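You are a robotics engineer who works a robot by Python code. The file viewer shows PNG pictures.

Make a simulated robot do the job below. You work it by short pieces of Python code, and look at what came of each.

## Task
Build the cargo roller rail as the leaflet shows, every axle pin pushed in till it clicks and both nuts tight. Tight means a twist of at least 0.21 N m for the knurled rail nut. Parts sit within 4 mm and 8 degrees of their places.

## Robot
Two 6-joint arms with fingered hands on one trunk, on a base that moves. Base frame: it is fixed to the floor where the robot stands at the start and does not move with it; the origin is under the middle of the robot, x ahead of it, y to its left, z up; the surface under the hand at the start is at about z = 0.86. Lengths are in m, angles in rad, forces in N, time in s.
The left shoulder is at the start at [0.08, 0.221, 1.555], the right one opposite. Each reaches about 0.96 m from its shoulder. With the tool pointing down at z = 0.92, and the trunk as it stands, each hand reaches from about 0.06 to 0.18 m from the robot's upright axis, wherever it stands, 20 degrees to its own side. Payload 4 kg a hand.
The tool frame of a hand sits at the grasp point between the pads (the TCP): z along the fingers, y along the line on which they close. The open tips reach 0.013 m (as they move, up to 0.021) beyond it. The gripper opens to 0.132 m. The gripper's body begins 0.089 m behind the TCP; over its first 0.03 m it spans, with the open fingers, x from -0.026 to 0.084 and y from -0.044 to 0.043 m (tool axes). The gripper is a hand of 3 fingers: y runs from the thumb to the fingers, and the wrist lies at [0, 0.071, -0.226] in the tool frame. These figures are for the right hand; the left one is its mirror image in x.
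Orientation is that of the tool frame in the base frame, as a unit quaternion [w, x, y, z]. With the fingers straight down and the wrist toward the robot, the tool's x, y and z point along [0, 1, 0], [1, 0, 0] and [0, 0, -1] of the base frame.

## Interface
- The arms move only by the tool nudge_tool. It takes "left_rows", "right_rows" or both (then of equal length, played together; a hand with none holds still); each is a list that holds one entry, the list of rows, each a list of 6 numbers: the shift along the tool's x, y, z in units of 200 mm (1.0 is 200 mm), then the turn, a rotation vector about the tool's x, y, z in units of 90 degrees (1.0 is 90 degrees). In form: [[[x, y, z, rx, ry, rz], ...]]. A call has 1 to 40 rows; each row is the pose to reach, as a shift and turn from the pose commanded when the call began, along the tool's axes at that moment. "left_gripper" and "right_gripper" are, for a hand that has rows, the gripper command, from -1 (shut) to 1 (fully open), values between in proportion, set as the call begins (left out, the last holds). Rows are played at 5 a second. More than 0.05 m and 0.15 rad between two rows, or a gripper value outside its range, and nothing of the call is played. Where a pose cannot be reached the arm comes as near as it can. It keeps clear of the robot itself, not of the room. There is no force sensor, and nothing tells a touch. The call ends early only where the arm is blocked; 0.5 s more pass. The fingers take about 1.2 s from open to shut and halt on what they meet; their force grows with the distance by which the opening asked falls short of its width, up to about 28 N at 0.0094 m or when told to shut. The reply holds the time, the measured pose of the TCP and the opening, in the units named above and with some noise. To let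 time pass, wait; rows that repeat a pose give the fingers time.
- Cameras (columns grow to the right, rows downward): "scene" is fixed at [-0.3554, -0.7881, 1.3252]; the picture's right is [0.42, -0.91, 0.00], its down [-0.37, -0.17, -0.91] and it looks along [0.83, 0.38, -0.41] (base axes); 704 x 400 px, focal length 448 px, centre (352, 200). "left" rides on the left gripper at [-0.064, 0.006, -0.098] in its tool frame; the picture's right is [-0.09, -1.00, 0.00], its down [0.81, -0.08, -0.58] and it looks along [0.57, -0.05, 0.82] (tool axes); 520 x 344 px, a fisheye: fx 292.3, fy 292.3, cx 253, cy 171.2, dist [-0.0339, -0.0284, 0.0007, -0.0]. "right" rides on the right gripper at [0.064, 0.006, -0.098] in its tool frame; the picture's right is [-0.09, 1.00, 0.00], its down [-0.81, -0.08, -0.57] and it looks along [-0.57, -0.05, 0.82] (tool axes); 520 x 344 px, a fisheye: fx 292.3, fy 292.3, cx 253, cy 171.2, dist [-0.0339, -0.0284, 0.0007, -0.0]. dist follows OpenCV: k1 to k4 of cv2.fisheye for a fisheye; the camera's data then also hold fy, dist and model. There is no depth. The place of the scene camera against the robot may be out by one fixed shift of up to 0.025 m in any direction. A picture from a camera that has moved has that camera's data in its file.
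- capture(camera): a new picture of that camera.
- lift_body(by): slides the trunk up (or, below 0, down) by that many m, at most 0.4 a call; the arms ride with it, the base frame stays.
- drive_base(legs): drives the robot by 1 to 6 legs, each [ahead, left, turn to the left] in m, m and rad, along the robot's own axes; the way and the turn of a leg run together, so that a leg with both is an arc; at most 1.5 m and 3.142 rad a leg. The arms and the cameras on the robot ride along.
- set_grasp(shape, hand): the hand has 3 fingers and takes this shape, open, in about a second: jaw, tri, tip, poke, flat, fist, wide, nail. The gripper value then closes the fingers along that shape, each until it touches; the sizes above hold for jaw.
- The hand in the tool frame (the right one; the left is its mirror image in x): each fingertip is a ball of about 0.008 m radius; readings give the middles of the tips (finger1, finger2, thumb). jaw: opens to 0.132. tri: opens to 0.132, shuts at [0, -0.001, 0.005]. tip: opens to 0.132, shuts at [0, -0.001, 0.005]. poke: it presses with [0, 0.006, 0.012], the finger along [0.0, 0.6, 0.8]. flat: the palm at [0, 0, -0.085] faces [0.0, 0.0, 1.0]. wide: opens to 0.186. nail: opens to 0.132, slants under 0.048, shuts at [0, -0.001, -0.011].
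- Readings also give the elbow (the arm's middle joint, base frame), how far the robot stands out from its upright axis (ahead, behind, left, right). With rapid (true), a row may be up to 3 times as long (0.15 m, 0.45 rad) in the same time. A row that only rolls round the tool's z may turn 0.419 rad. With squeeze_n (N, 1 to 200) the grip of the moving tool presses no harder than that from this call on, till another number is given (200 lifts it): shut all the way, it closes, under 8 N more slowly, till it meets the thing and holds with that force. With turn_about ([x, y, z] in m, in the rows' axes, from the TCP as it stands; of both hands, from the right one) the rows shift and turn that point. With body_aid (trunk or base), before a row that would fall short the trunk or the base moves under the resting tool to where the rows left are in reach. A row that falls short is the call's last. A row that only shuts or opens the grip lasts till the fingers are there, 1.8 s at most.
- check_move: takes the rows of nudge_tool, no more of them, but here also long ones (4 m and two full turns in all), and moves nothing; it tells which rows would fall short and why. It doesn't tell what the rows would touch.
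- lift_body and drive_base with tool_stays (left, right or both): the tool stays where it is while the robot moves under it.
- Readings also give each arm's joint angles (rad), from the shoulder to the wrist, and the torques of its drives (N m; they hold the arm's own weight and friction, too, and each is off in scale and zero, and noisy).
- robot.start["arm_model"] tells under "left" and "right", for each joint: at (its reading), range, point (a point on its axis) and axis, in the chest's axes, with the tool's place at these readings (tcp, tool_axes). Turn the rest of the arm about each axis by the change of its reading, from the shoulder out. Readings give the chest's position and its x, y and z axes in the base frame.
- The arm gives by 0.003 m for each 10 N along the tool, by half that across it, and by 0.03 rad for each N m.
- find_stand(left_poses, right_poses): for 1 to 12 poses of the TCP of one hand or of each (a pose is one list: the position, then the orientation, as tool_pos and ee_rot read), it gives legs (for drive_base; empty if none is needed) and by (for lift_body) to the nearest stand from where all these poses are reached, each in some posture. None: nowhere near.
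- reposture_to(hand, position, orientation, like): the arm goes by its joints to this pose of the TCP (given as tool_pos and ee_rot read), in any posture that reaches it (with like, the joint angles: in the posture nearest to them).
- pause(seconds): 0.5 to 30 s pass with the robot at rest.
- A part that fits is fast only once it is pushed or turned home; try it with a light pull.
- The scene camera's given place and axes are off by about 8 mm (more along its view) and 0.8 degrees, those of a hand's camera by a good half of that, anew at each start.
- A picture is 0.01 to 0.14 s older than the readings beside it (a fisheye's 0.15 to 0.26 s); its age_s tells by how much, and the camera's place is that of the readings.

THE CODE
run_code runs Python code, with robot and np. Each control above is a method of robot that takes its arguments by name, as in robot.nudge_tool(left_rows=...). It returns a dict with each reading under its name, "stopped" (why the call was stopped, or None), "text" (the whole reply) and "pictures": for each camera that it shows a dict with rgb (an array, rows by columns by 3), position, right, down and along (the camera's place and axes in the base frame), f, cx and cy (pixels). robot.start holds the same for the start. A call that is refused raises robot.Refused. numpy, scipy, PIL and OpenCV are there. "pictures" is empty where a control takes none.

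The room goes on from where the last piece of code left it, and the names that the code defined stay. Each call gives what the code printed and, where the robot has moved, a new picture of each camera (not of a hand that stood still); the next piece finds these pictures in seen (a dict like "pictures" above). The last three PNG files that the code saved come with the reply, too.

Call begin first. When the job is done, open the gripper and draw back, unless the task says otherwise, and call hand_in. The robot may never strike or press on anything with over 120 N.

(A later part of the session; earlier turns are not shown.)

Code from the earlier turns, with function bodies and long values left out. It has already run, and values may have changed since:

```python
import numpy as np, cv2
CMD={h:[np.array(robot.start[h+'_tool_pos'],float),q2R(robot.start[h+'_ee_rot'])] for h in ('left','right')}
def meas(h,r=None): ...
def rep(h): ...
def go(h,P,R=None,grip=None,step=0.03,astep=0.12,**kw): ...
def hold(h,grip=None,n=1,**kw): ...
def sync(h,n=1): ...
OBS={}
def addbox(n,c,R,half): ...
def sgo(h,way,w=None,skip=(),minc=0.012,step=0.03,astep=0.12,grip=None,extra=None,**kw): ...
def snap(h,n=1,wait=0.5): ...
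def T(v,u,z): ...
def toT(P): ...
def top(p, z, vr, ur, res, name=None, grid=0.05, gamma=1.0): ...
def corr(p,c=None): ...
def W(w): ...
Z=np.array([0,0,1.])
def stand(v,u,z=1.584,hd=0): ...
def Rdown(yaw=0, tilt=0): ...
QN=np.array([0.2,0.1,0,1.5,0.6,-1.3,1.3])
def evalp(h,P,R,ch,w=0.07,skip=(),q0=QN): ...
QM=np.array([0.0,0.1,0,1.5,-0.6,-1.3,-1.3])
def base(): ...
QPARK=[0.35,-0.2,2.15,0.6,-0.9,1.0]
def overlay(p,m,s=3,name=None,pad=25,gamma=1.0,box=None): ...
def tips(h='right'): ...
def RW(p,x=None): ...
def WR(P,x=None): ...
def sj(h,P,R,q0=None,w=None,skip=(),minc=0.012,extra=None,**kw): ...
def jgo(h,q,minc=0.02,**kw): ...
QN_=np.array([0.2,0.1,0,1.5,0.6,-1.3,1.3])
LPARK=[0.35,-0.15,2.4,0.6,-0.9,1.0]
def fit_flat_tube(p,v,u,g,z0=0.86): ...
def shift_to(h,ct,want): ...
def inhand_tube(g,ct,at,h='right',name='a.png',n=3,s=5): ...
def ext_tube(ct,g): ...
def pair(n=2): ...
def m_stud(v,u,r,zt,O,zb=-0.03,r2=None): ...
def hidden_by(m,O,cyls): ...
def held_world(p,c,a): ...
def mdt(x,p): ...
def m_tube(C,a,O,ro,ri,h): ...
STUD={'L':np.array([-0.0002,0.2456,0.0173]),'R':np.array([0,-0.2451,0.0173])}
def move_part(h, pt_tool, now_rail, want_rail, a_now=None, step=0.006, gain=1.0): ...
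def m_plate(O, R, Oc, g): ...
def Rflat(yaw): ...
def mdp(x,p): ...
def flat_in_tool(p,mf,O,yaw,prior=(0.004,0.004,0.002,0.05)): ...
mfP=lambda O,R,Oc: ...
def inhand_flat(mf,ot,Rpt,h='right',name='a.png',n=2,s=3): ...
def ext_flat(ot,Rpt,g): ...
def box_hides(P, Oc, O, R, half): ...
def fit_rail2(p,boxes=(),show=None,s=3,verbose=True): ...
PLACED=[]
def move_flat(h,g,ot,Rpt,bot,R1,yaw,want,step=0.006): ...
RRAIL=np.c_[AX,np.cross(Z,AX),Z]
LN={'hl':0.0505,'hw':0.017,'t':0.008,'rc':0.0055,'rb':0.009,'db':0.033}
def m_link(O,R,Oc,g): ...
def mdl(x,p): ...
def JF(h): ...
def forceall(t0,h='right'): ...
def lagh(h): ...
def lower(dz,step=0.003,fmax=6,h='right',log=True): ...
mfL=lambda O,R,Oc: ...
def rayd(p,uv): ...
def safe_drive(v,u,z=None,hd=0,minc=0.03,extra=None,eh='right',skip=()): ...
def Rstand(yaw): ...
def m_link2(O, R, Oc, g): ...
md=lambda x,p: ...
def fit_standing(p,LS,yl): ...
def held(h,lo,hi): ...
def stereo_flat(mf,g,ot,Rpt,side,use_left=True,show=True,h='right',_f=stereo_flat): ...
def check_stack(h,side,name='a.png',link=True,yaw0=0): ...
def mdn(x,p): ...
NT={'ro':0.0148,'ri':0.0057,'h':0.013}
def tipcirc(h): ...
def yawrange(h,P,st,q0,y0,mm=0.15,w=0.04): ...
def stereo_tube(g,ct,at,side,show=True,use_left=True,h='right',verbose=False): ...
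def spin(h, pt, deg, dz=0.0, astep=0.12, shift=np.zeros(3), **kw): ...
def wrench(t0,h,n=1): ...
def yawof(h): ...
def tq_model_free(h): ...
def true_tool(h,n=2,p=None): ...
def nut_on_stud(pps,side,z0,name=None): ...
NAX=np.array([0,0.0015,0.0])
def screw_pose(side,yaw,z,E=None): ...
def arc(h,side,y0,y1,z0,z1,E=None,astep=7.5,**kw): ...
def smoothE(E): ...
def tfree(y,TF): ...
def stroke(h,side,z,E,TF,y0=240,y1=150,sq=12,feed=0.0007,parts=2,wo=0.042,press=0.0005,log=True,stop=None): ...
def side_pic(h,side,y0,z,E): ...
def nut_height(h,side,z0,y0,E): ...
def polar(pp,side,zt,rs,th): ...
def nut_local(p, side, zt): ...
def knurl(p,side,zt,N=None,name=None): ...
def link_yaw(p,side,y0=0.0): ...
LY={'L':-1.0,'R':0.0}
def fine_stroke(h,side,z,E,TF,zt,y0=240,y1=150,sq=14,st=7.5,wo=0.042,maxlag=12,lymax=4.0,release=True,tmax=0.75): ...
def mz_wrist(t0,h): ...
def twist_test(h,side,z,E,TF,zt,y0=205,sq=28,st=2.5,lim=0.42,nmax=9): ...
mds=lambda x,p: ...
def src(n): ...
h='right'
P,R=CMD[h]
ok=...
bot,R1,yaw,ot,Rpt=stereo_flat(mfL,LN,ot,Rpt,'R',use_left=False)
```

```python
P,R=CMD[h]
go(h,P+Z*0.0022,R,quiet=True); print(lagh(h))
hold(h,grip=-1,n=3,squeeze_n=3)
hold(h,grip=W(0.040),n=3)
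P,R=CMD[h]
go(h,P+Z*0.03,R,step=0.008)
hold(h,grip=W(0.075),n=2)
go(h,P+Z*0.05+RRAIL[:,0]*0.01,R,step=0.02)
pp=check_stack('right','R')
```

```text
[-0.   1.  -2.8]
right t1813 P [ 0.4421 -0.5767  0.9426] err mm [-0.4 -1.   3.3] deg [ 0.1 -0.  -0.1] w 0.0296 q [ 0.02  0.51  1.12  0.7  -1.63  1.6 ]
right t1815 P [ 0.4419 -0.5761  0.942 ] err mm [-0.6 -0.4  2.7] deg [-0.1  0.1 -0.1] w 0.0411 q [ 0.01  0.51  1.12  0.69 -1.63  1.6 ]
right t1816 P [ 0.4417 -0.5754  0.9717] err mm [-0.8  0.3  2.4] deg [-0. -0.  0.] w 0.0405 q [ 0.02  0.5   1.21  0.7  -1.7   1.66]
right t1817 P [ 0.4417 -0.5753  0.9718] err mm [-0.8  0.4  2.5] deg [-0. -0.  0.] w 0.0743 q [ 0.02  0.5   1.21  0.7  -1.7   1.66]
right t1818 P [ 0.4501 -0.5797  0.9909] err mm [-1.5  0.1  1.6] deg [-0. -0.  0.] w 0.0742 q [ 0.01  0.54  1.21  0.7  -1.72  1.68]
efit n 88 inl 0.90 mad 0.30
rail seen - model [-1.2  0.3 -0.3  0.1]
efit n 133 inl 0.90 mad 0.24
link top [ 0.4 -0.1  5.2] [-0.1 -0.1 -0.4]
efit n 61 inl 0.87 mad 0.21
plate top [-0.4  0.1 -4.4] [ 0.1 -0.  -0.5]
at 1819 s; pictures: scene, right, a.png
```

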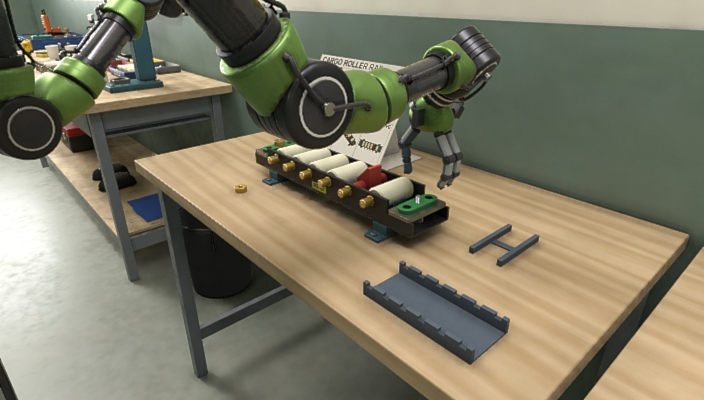

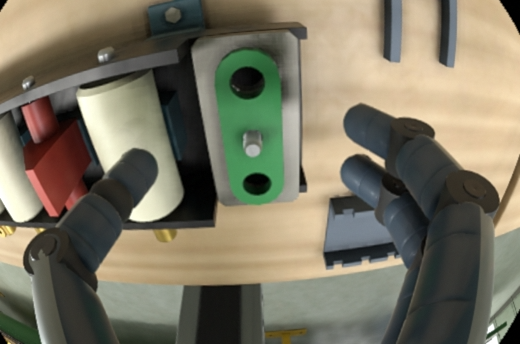

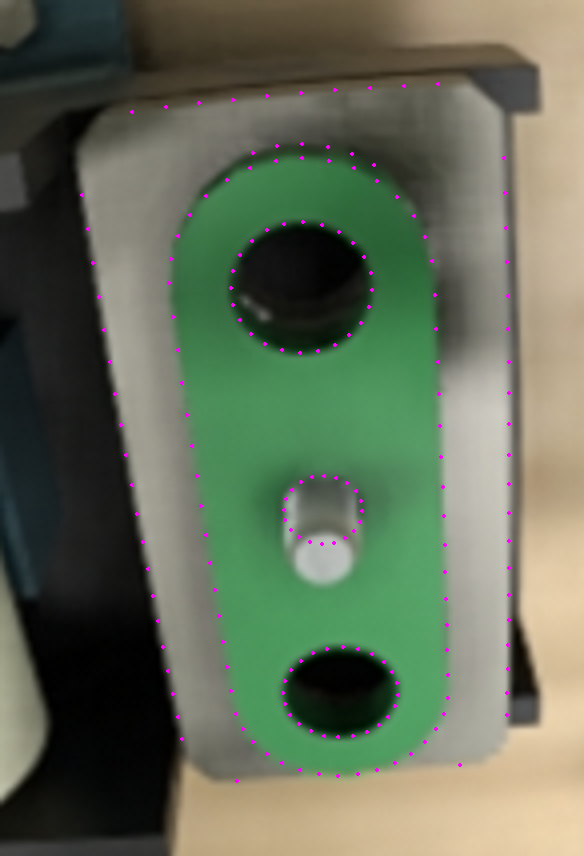

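```python
print(PLACED)
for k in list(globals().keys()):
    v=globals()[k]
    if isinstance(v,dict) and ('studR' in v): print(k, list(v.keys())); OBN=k
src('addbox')
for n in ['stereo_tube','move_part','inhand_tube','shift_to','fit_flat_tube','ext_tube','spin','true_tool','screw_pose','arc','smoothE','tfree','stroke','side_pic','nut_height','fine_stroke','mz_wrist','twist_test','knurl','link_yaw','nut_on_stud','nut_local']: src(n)
```

```text
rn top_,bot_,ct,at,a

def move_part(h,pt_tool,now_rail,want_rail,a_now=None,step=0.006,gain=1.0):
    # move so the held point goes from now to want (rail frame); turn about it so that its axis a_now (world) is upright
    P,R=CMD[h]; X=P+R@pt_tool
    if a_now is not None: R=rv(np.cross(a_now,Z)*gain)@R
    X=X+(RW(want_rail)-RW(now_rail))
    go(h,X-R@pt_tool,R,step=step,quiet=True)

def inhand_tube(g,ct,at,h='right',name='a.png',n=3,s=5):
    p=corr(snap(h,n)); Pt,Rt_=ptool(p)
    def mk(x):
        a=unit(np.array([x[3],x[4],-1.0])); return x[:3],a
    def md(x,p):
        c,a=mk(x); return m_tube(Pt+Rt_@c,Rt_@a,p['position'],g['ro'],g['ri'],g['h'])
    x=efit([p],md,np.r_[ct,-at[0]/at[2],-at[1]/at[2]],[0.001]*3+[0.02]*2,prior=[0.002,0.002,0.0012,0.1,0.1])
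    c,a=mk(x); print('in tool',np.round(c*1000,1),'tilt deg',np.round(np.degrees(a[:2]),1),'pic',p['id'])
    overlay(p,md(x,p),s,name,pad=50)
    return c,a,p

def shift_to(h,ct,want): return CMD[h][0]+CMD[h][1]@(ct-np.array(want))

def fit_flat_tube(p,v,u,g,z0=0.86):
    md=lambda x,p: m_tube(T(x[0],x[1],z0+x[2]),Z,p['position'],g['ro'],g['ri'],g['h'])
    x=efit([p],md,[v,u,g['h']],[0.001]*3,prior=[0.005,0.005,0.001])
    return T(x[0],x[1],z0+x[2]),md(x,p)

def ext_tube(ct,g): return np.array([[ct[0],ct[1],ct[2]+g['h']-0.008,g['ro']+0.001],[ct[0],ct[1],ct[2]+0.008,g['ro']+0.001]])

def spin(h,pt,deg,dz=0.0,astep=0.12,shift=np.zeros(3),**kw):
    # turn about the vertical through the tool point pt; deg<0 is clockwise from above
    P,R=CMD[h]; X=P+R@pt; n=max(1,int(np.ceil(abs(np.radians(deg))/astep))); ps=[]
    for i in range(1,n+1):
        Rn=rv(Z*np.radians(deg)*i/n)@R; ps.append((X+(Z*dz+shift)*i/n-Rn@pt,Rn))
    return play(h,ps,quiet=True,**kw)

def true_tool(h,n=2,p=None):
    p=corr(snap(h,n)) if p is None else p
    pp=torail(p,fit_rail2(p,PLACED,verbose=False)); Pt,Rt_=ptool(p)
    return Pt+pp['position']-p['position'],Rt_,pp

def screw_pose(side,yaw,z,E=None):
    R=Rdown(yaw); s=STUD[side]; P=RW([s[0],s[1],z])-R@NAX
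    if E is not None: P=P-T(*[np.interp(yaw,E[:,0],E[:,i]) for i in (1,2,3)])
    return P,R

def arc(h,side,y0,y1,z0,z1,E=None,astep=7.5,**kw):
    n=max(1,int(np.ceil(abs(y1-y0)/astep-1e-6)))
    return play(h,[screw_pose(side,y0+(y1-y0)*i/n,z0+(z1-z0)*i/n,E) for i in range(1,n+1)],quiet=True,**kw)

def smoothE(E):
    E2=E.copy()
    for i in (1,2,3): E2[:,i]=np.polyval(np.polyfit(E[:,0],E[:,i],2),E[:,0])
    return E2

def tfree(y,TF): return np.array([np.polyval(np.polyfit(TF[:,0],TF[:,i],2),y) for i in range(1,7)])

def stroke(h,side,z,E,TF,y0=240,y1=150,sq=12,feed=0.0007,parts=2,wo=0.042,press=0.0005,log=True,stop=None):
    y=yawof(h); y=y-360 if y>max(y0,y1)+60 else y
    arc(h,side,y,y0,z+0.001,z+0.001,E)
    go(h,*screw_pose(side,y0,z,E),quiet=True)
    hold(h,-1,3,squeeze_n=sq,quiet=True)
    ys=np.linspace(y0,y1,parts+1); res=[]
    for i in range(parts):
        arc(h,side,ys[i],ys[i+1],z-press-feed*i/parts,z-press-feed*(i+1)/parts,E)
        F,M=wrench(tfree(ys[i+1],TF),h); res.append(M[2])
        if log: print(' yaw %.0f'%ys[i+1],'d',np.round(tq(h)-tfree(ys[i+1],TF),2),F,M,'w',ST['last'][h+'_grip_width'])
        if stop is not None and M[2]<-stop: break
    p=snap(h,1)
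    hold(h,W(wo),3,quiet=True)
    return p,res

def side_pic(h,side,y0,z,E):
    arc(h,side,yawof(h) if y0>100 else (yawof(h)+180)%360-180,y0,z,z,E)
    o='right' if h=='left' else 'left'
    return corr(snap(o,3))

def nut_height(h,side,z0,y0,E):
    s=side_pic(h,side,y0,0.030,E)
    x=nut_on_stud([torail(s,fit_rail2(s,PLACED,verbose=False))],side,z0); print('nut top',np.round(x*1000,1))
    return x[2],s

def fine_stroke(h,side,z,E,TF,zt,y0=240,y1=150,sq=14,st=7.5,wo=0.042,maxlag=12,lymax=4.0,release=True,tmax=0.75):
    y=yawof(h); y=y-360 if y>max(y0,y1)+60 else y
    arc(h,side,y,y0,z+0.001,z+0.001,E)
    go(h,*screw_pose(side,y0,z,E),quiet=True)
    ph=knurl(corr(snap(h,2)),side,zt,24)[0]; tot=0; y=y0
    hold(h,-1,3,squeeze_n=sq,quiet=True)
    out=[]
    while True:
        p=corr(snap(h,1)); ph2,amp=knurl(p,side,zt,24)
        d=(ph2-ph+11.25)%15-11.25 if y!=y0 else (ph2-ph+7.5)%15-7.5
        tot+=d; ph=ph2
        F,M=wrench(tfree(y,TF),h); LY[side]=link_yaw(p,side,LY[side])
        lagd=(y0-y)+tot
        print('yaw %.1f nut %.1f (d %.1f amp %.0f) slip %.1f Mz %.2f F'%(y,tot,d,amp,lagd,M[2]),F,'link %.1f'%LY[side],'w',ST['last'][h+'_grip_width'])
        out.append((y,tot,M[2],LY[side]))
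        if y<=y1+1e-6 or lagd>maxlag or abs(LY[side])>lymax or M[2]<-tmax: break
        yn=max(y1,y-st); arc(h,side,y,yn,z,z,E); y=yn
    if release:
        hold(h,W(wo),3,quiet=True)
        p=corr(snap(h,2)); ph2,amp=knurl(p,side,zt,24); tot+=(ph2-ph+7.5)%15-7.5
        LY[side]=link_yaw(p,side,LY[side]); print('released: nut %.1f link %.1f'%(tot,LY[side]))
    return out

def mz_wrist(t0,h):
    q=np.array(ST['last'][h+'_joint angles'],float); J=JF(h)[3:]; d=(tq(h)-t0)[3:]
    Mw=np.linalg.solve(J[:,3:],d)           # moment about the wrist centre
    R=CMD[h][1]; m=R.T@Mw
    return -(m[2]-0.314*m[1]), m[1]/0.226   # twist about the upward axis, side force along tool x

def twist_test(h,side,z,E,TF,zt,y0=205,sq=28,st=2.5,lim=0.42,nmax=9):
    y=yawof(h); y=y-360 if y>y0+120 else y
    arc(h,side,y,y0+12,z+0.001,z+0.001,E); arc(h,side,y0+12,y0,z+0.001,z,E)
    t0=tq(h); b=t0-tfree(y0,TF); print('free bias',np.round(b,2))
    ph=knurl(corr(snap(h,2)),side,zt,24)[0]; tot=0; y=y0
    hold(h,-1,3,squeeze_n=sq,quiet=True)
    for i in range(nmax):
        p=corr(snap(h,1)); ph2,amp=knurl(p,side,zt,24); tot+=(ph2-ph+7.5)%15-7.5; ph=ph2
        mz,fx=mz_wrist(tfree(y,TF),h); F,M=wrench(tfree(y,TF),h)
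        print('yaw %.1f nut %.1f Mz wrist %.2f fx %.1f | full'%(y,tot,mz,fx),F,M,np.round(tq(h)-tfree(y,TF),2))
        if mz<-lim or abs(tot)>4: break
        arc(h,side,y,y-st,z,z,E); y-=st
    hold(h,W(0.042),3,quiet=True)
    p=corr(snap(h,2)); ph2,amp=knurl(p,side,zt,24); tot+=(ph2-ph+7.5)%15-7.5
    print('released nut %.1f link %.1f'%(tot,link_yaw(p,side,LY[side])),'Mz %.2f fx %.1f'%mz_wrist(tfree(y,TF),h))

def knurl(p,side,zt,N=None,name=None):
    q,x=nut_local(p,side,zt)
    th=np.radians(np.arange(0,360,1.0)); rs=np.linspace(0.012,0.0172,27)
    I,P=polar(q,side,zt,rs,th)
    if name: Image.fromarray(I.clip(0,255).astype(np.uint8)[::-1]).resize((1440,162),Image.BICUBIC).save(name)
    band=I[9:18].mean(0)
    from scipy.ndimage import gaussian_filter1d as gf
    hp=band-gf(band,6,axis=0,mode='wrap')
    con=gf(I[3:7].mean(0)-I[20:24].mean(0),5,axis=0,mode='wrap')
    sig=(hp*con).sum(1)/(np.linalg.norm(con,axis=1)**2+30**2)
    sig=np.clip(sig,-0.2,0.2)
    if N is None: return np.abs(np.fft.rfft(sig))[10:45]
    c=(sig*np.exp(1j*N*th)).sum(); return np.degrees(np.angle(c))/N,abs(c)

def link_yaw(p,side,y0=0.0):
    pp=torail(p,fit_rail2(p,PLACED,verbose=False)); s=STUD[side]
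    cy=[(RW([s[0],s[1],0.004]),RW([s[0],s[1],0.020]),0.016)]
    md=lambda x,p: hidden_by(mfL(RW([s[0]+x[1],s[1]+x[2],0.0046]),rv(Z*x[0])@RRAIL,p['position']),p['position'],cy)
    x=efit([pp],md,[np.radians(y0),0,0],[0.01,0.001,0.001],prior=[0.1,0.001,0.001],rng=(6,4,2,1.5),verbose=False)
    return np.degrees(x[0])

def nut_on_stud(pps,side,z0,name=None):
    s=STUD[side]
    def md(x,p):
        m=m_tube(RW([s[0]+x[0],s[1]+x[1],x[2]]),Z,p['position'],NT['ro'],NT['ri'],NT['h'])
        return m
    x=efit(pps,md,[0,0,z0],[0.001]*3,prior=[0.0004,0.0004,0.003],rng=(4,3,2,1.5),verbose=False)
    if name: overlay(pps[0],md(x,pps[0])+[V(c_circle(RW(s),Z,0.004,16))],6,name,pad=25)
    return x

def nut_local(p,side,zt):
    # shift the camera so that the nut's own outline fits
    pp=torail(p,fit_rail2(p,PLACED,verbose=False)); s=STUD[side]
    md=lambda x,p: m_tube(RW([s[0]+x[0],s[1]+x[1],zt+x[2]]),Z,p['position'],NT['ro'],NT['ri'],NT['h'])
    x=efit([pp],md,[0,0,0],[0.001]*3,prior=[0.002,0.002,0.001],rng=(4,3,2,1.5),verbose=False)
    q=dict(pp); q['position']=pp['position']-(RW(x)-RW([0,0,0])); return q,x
at 1819 s; pictures: none, as the robot has not moved
```

```python
print(len(PLACED)); 
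for b in PLACED: print(np.round(WR(b[0]),4), np.round(b[2],4))
print(OBN, list(globals()[OBN].keys()))
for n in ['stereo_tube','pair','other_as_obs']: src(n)
print(NAX, LY, QN, QM, QN_, QPARK, LPARK)
for k in ['E','TF','EL','E2']:
    if k in globals(): print(k, np.round(globals()[k],4))
```

```text
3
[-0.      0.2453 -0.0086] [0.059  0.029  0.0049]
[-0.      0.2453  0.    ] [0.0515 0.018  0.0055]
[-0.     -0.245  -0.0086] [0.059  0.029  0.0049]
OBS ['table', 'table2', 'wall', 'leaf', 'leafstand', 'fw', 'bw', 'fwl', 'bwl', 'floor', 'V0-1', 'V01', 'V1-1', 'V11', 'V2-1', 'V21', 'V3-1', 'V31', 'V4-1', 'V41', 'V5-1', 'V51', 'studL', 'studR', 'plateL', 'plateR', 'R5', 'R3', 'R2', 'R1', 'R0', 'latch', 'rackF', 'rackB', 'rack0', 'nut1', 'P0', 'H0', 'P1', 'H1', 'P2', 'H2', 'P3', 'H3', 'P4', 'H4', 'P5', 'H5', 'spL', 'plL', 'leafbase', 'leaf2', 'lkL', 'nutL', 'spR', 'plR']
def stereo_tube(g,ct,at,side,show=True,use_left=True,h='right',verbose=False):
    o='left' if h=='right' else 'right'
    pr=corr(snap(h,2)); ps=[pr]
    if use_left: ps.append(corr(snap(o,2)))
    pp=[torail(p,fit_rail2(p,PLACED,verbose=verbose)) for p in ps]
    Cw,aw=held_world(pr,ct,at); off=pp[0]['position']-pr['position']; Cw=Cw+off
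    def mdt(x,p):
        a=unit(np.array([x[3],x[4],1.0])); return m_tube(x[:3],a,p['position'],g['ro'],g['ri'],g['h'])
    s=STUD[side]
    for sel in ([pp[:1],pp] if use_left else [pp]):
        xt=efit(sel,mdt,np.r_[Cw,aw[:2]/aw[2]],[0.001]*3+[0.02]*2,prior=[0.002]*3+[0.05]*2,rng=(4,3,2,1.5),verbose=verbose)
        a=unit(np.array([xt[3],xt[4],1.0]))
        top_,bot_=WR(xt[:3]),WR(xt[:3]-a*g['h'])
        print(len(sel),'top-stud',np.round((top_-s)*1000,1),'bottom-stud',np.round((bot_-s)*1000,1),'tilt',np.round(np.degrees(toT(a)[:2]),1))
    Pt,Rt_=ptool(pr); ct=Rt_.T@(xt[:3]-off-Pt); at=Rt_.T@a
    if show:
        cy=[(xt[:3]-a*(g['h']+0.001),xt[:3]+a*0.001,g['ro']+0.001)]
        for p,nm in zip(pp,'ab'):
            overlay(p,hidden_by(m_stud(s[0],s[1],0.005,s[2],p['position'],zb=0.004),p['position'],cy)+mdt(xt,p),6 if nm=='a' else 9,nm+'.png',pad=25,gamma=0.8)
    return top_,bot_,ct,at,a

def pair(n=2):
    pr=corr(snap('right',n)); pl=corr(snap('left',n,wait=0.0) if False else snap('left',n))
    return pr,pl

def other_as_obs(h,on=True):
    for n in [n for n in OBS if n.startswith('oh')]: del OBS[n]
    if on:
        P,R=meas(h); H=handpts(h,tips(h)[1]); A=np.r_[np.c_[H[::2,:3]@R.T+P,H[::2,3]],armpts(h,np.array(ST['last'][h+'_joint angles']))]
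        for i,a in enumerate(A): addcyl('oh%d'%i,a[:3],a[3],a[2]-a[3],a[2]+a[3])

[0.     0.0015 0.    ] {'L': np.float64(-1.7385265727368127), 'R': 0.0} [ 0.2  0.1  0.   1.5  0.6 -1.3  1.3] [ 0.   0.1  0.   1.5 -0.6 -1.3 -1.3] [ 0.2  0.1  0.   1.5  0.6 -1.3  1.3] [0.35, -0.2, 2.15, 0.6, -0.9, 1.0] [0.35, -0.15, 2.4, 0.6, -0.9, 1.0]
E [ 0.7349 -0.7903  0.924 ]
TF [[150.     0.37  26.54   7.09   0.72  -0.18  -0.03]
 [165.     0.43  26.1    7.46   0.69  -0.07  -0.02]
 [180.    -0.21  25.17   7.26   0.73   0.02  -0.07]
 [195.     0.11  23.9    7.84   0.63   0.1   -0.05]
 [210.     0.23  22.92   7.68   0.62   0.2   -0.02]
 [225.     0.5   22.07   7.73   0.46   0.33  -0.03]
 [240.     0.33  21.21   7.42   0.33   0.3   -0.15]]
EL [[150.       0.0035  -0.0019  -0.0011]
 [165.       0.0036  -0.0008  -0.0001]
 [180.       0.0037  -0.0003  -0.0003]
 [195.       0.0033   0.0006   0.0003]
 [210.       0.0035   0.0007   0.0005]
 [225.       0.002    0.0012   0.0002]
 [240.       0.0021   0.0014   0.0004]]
at 1819 s; pictures: none, as the robot has not moved
```

```python
s=STUD['R']
PLACED.append((RW([s[0],s[1],0.0]),PLACED[1][1],PLACED[1][2]))
print(OBS['lkL'], OBS['nut1'], OBS['plateL'])
addbox('lkR',RW([s[0],s[1],0.0]),RRAIL,np.array([0.0505,0.017,0.0046]))
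N1=T(0.4776,0.0944,0.873)
for st in [(-0.14,0.2,1.5),(-0.14,0.3,1.5),(-0.10,0.3,1.45),(-0.08,0.35,1.45),(-0.05,0.38,1.45),(-0.05,0.38,1.4),(-0.05,0.2,1.45)]:
    ch=stand(*st)
    for yaw in (-90,-60,-30,0):
        a=evalp('right',N1,Rdown(yaw),ch,w=0.045,skip=('table','nut1'),q0=QN)
        b=evalp('right',T(0.675,0.255,0.886),Rdown(yaw),ch,w=0.045,skip=('table','plateL'),q0=QN)
        f_=lambda a: None if a is None else (list(a[0]),float(a[1]),a[2])
        print(st,yaw,None if a is None else (float(a[1]),a[2]),None if b is None else (float(b[1]),b[2]))
```

```text
('b', array([ 0.634 , -0.1257,  0.9325]), array([[ 0.913 ,  0.4079,  0.    ],
       [-0.4079,  0.913 ,  0.    ],
       [ 0.    , -0.    ,  1.    ]]), array([0.0505, 0.017 , 0.0045])) ('c', array([ 0.4751, -0.1064]), 0.015, 0.86, 0.875) ('b', array([ 0.7692, -0.0278,  0.8675]), array([[ 0.915 ,  0.4035,  0.    ],
       [-0.4035,  0.915 , -0.    ],
       [-0.    ,  0.    ,  1.    ]]), array([0.075 , 0.035 , 0.0075]))
(-0.14, 0.2, 1.5) -90 None None
(-0.14, 0.2, 1.5) -60 (0.34, 0.038) None
(-0.14, 0.2, 1.5) -30 (0.89, 0.022) None
(-0.14, 0.2, 1.5) 0 (0.61, 0.022) None
(-0.14, 0.3, 1.5) -90 None None
(-0.14, 0.3, 1.5) -60 (0.58, 0.038) None
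(-0.14, 0.3, 1.5) -30 (0.78, 0.022) None
(-0.14, 0.3, 1.5) 0 (0.49, 0.022) None
(-0.1, 0.3, 1.45) -90 None None
(-0.1, 0.3, 1.45) -60 (0.49, 0.038) None
(-0.1, 0.3, 1.45) -30 (0.61, 0.022) None
(-0.1, 0.3, 1.45) 0 (0.31, 0.022) None
(-0.08, 0.35, 1.45) -90 None None
(-0.08, 0.35, 1.45) -60 (0.6, 0.038) (0.44, 0.039)
(-0.08, 0.35, 1.45) -30 (0.53, 0.022) None
(-0.08, 0.35, 1.45) 0 (0.23, 0.022) None
(-0.05, 0.38, 1.45) -90 (0.05, 0.019) None
(-0.05, 0.38, 1.45) -60 (0.68, 0.038) (0.42, 0.039)
(-0.05, 0.38, 1.45) -30 (0.47, 0.022) (0.63, 0.025)
(-0.05, 0.38, 1.45) 0 (0.16, 0.022) None
(-0.05, 0.38, 1.4) -90 (0.03, 0.019) None
(-0.05, 0.38, 1.4) -60 (0.61, 0.038) (0.35, 0.039)
(-0.05, 0.38, 1.4) -30 (0.36, 0.022) (0.77, 0.025)
(-0.05, 0.38, 1.4) 0 (0.05, 0.022) (0.5, 0.02)
(-0.05, 0.2, 1.45) -90 None None
(-0.05, 0.2, 1.45) -60 (0.22, 0.038) (0.11, 0.039)
(-0.05, 0.2, 1.45) -30 (0.7, 0.022) None
(-0.05, 0.2, 1.45) 0 (0.4, 0.022) None
at 1819 s; pictures: none, as the robot has not moved
```

```python
P,R=CMD[h]
go(h,P+Z*0.08,R,quiet=True)
jgo('right',QPARK)
safe_drive(-0.05,0.36,1.43)
ch=stand(*[base()[i] for i in (0,1,3)])
for yaw in (-35,-25,-15):
    a=evalp('right',N1,Rdown(yaw),ch,w=0.045,skip=('table','nut1'),q0=QN)
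    b=evalp('right',T(0.675,0.255,0.886),Rdown(yaw),ch,w=0.045,skip=('table','plateL'),q0=QN)
    print(yaw,a,b)
```

```text
clear right [('studR', (0.081, 3, 18)), ('bw', (0.085, 2, 18)), ('lkR', (0.087, 3, 18)), ('R5', (0.092, 1, 18))] n 12 ikerr 0.0000 margin 0.22 q [ 0.35 -0.2   2.15  0.6  -0.9   1.  ]
right t1823 P [ 0.2883 -0.7526  1.1352] err mm [-1.1  0.   2.4] deg [-0.2  0.3  0. ] w 0.0742 q [ 0.35 -0.2   2.16  0.6  -0.91  1.  ]
drive clearance 0.080
base [-0.044  0.352  0.022  1.43 ] R [ 0.5233 -0.0295  1.0652] L [0.5113 0.7318 1.2247]
-35 (array([ 0.23,  0.1 ,  1.69,  0.64, -1.5 ,  2.  ]), np.float64(0.5), 0.024) (array([-0.11,  0.68,  0.84,  0.58, -1.1 ,  2.13]), np.float64(0.8), 0.027)
-25 (array([ 0.24,  0.13,  1.65,  0.68, -1.61,  1.86]), np.float64(0.4), 0.02) (array([-0.1 ,  0.73,  0.75,  0.65, -1.17,  1.94]), np.float64(0.72), 0.024)
-15 (array([ 0.24,  0.16,  1.61,  0.71, -1.71,  1.72]), np.float64(0.29), 0.019) (array([-0.09,  0.79,  0.64,  0.69, -1.24,  1.75]), np.float64(0.6), 0.02)
at 1829 s; pictures: scene, right, left
```

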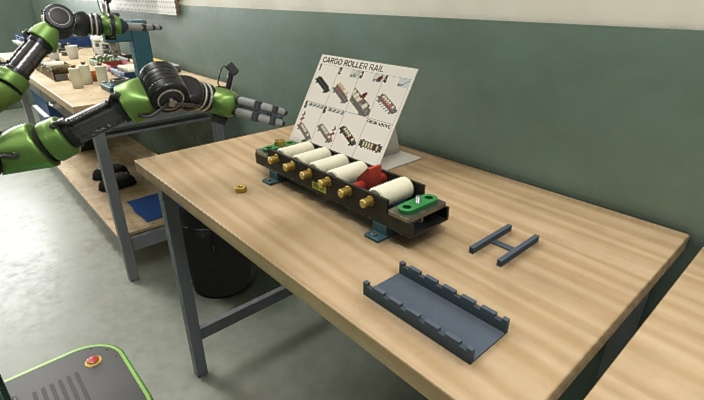

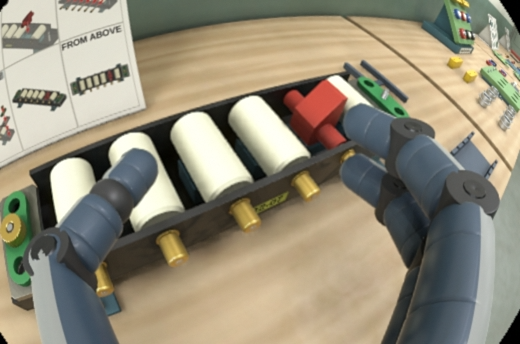

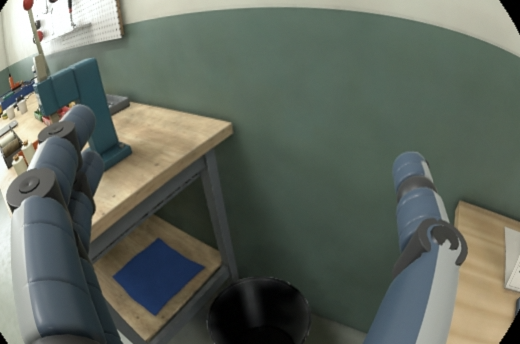

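```python
YG=-25
sj('right',N1+Z*0.11,Rdown(YG),q0=QN,w=0.075)
sgo('right',[(N1+Z*0.04,Rdown(YG))],w=0.06,grip=W(0.06))
p=corr(snap('right',3))
Cn,m=fit_flat_tube(p,0.4776,0.0944,NT); print(toT(Cn))
overlay(p,m,6,'a.png',pad=30)
```

```text
clear right [('fw', (0.055, 7, 18)), ('R0', (0.06, 5, 18)), ('H0', (0.062, 6, 18)), ('H1', (0.066, 7, 0))] n 11 ikerr 0.0000 margin 0.16 q [ 0.24  0.2   1.89  0.71 -1.84  2.06]
right t1832 P [ 0.4747 -0.1077  0.9836] err mm [-0.4 -1.3  0.6] deg [-0.   0.3  0. ] w 0.0742 q [ 0.24  0.2   1.91  0.72 -1.86  2.07]
clear right [('nut1', (0.032, 2, 18)), ('table', (0.04, 2, 18)), ('H0', (0.058, 2, 32)), ('R0', (0.059, 2, 32))] n 3 ikerr 0.0000 margin 0.21 q [ 0.24  0.14  1.75  0.69 -1.7   1.93]
right t1833 P [ 0.4752 -0.1065  0.9118] err mm [ 0.1 -0.1 -1.2] deg [-0.   0.3  0. ] w 0.0592 q [ 0.24  0.14  1.77  0.69 -1.7   1.93]
efit n 106 inl 0.83 mad 0.38
[0.478  0.0957 0.8706]
at 1834 s; pictures: scene, right, a.png
```

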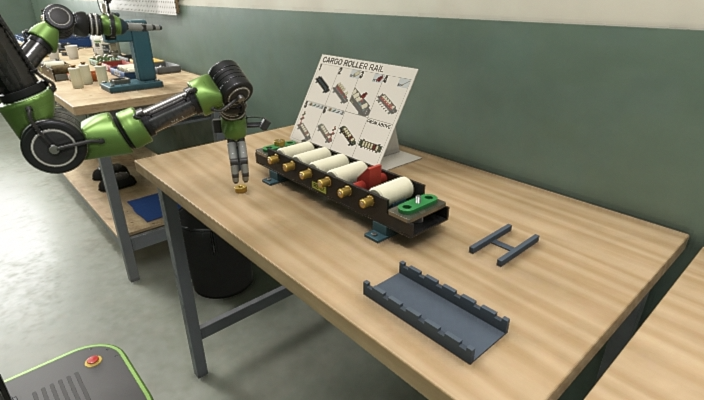

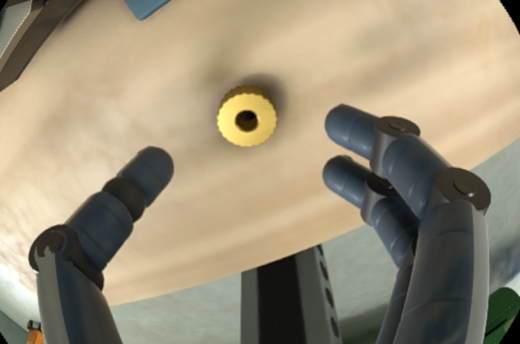

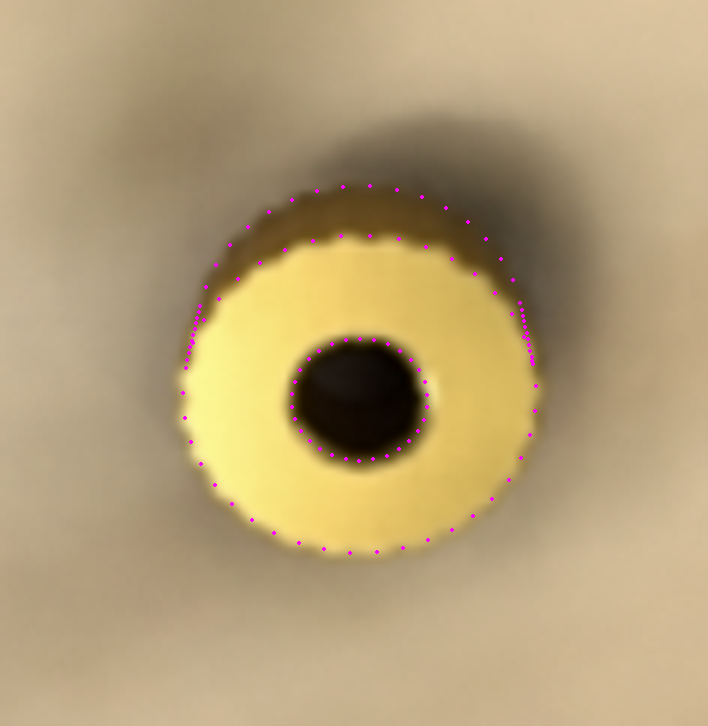

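```python
R=Rdown(YG)
hold(h,grip=W(0.042),n=2,quiet=True)
go(h,Cn+Z*0.014,R,step=0.01)
P,Rm=meas(h)
ct,at,p=inhand_tube(NT,Rm.T@(Cn-P),np.array([0,0,-1.0]))
print(tips(h))
```

```text
right t1836 P [ 0.4765 -0.1062  0.8851] err mm [ 0.5 -0.9  0.5] deg [-0.   0.3  0. ] w 0.0419 q [ 0.24  0.12  1.7   0.68 -1.64  1.89]
efit n 102 inl 0.74 mad 0.45
in tool [-1.1  0.6 14.1] tilt deg [-0.6 -0.4] pic 431
([[0.0114, 0.0282, 0.0047], [-0.0117, 0.0296, 0.0056], [-0.0003, -0.0295, 0.0039]], 0.0419)
at 1836 s; pictures: scene, right, a.png
```

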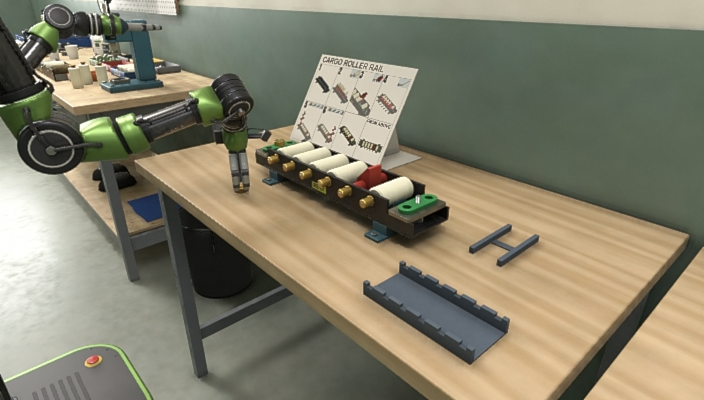

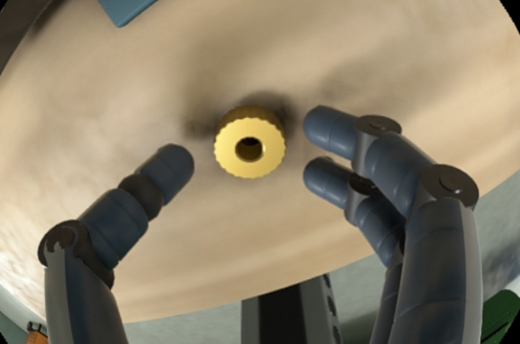

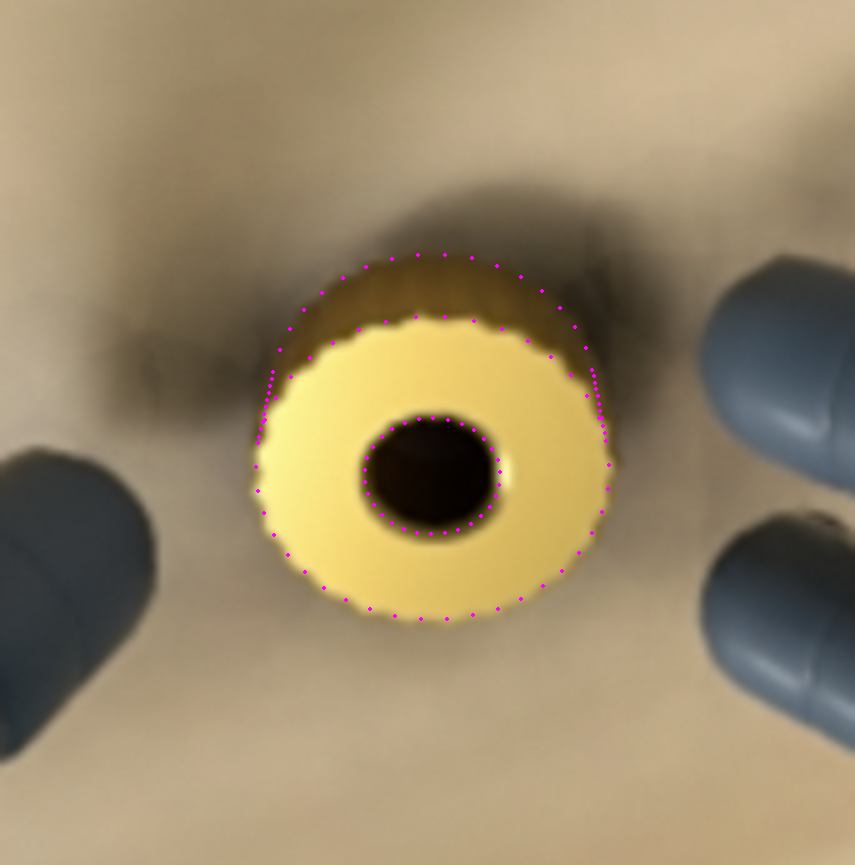

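```python
go(h,shift_to(h,ct,[0,0.001,0.006]),CMD[h][1],step=0.004)
ok=lower(0.006,step=0.001,fmax=4)
ct,at,p=inhand_tube(NT,np.array([0,0.001,0.002]),np.array([0,0,-1.0]))
print(tips(h), meas(h)[0])
```

```text
right t1838 P [ 0.4756 -0.1054  0.8781] err mm [ 0.  -1.2  1.6] deg [-0.   0.3  0. ] w 0.0419 q [ 0.24  0.12  1.68  0.68 -1.62  1.87]
1.0 [0.2 0.1 1.3] [ 0.9  0.8 -1.1]
2.0 [-0.1  0.3 -0.3] [-0.5  0.7 -0.6]
3.0 [ 1.   0.3 -1. ] [-1.   0.7 -1.5]
4.0 [ 1.1  0.5 -4.2] [-0.4  0.7 -0.8]
force!
efit n 106 inl 0.70 mad 0.48
in tool [-0.6  1.5  3.4] tilt deg [-1.   0.5] pic 432
([[0.0114, 0.0282, 0.0047], [-0.0117, 0.0296, 0.0056], [-0.0003, -0.0295, 0.0039]], 0.0419) [ 0.4755 -0.105   0.8733]
at 1840 s; pictures: scene, right, a.png
```

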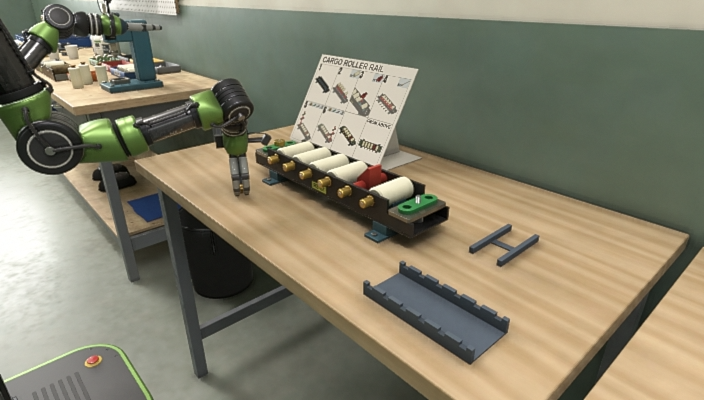

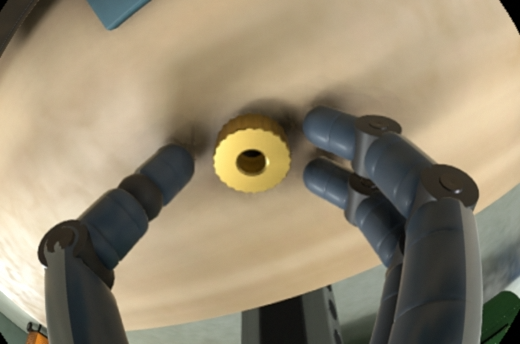

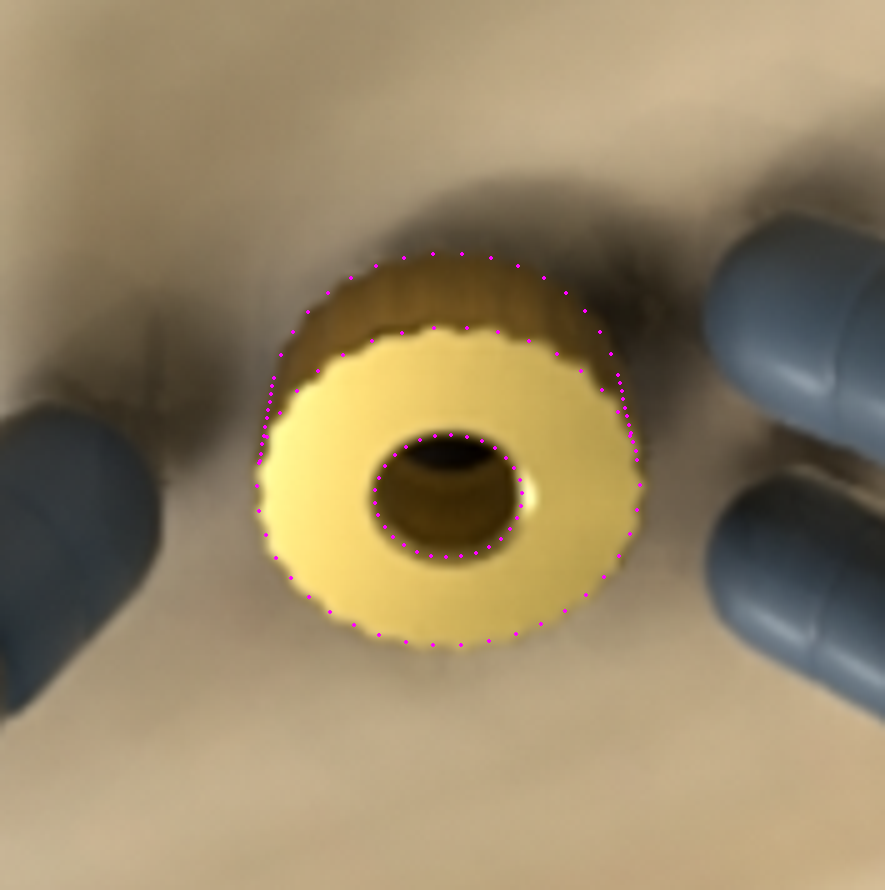

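```python
ok=lower(0.0015,step=0.00075,fmax=5)
print(tips(h), meas(h)[0])
ct,at,p=inhand_tube(NT,ct,at,name=None) if False else inhand_tube(NT,ct,at)
```

```text
0.8 [ 1.  -0.7 -3.2] [-0.3  0.7 -1.5]
1.5 [-0.2 -0.6 -1.3] [-0.3  0.6 -2.2]
([[0.0114, 0.0282, 0.0047], [-0.0117, 0.0296, 0.0056], [-0.0003, -0.0295, 0.0039]], 0.0421) [ 0.4756 -0.1049  0.8732]
efit n 107 inl 0.71 mad 0.56
in tool [-0.5  1.4  3.1] tilt deg [-0.9  0.1] pic 433
at 1841 s; pictures: scene, a.png
```

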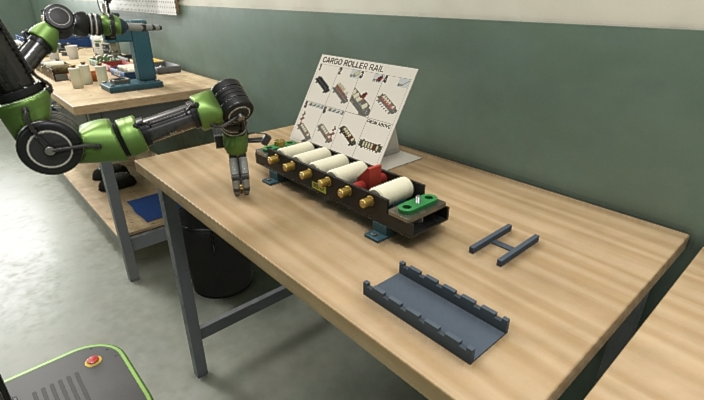

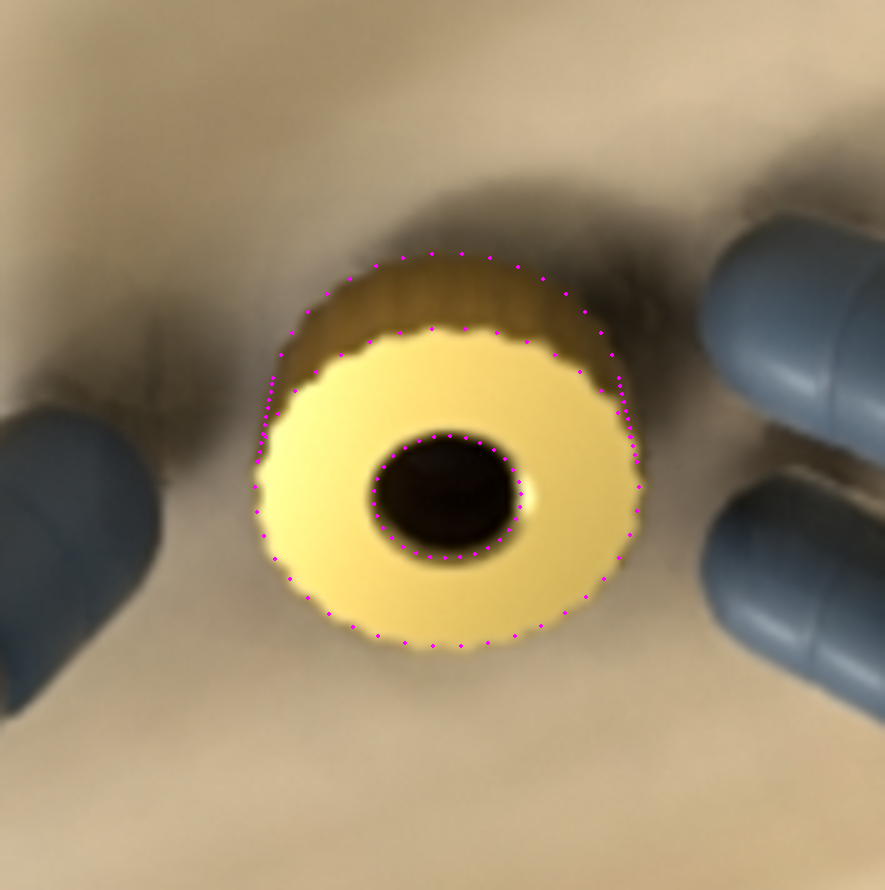

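```python
P,R=CMD[h]
go(h,P+Z*0.0008,R,quiet=True)
hold(h,-1,5,squeeze_n=16)
print(tips(h))
ct,at,p=inhand_tube(NT,ct,at,name='b.png')
P,R=CMD[h]
go(h,P+Z*0.008,R,step=0.002)
hold(h,n=3,quiet=True)
ct,at,p=inhand_tube(NT,ct,at)
print(tips(h))
```

```text
right t1844 P [ 0.4763 -0.1056  0.8735] err mm [ 0.7 -1.4  1.7] deg [-0.1  0.2  0. ] w 0.0241 q [ 0.24  0.12  1.67  0.68 -1.61  1.87]
([[0.0123, 0.0168, 0.0054], [-0.012, 0.018, 0.0045], [0.0002, -0.0201, 0.0026]], 0.0241)
efit n 73 inl 0.74 mad 0.51
in tool [-1.5  0.2  2. ] tilt deg [-0.6  0.5] pic 434
right t1846 P [ 0.4753 -0.1042  0.8804] err mm [-0.3  0.   0.6] deg [-0.1  0.2  0. ] w 0.0236 q [ 0.24  0.12  1.69  0.68 -1.63  1.88]
efit n 72 inl 0.72 mad 0.46
in tool [-1.4  0.2  2. ] tilt deg [-1.5  0.7] pic 435
([[0.0123, 0.0168, 0.0054], [-0.012, 0.018, 0.0045], [-0.0001, -0.0202, 0.0026]], 0.0236)
at 1847 s; pictures: scene, right, b.png, a.png
```

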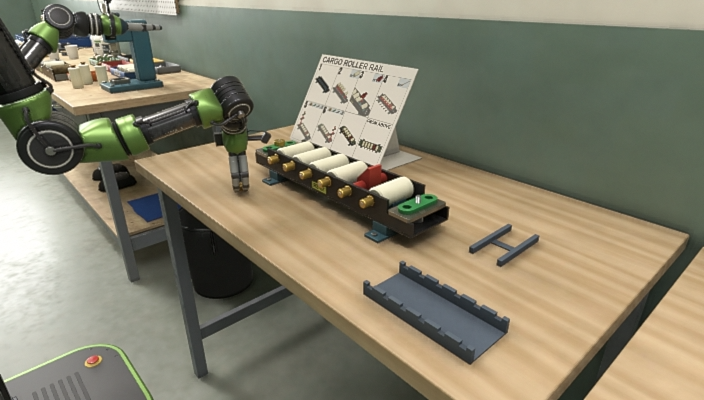

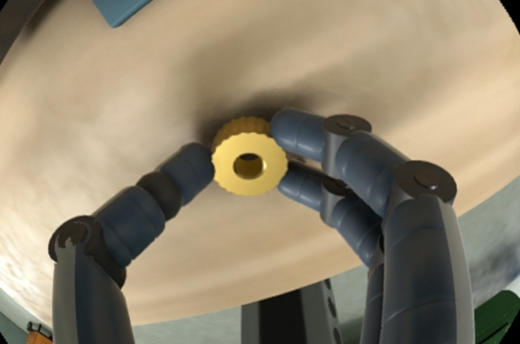

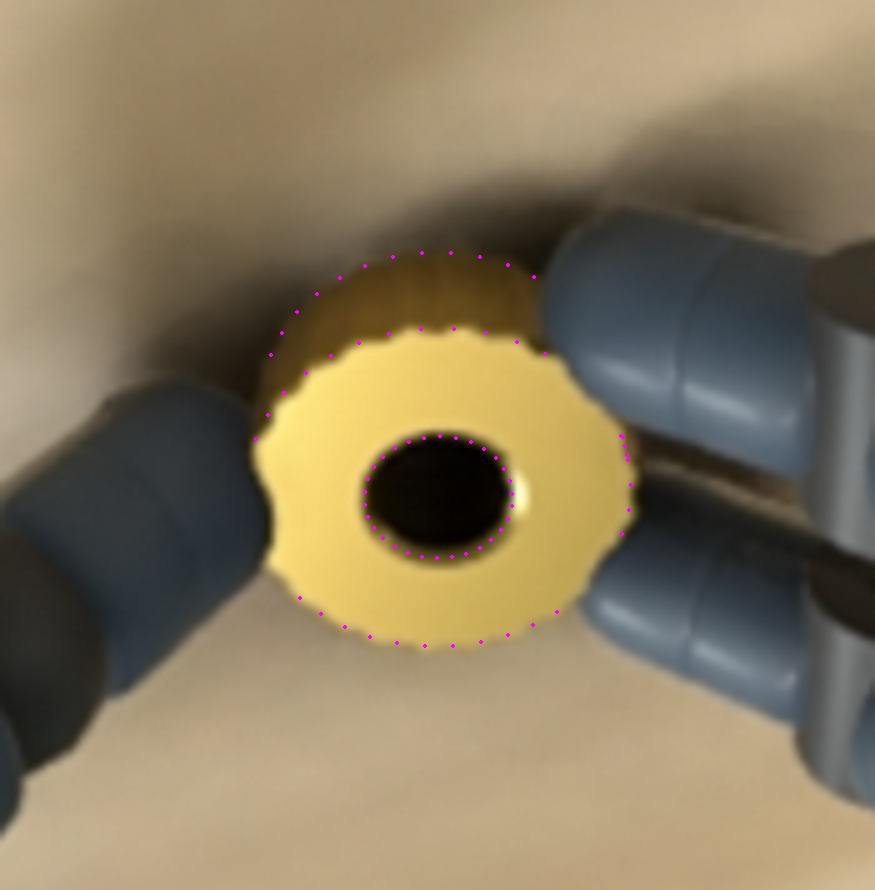

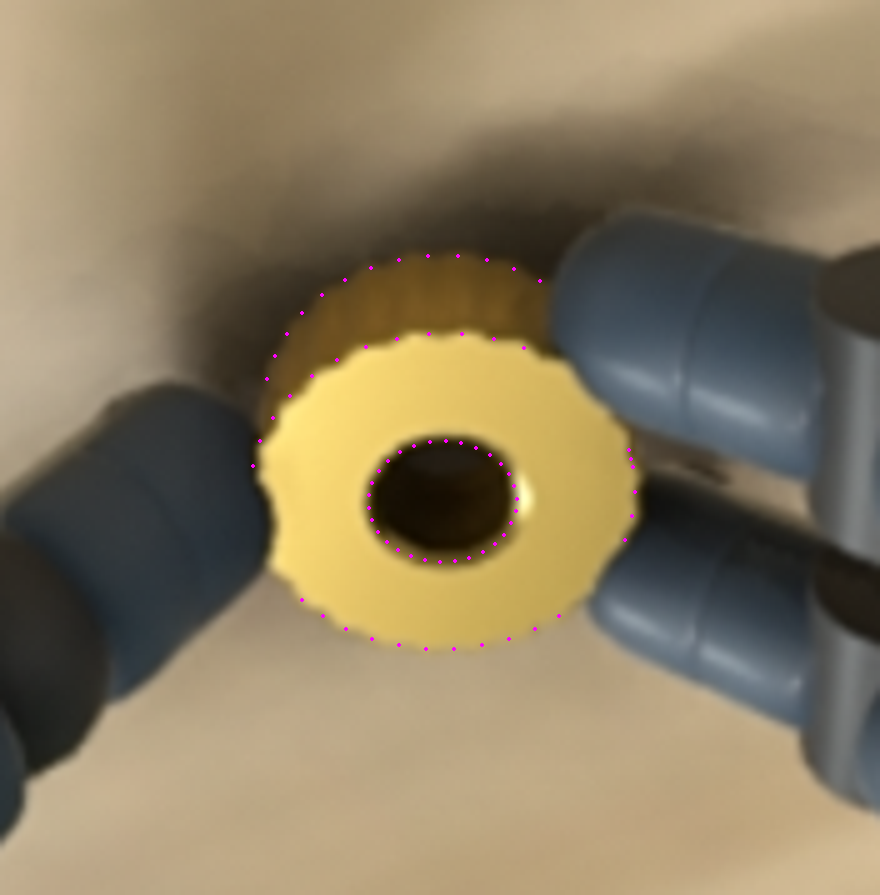

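```python
EX=ext_tube(ct,NT); R=CMD[h][1]
sgo(h,[(T(0.50,0.25,0.881),R),(T(0.60,0.255,0.881),R)],w=0.024,extra=EX,skip=('table','nut1'),step=0.012)
held('right',0.020,0.028)
ct,at,p=inhand_tube(NT,ct,at,name='b.png')
top(p,0.8735,(0.62,0.74),(0.22,0.34),0.0002,'a.png',grid=0.01)
```

```text
clear right [('fwl', (0.021, 19, 6)), ('plateL', (0.022, 21, 19)), ('H0', (0.027, 0, 32)), ('plL', (0.027, 19, 6))] n 22 ikerr 0.0000 margin 0.40 q [-0.11  0.45  1.22  0.6  -1.31  2.07]
right t1852 P [ 0.6528 -0.0083  0.8819] err mm [0.9 0.5 0.9] deg [ 0.1 -0.   0.1] w 0.023 q [-0.11  0.44  1.25  0.6  -1.33  2.08]
efit n 79 inl 0.68 mad 0.45
in tool [-1.4 -0.7  2.4] tilt deg [ 0.4 -1.5] pic 436
at 1852 s; pictures: scene, right, b.png, a.png
```

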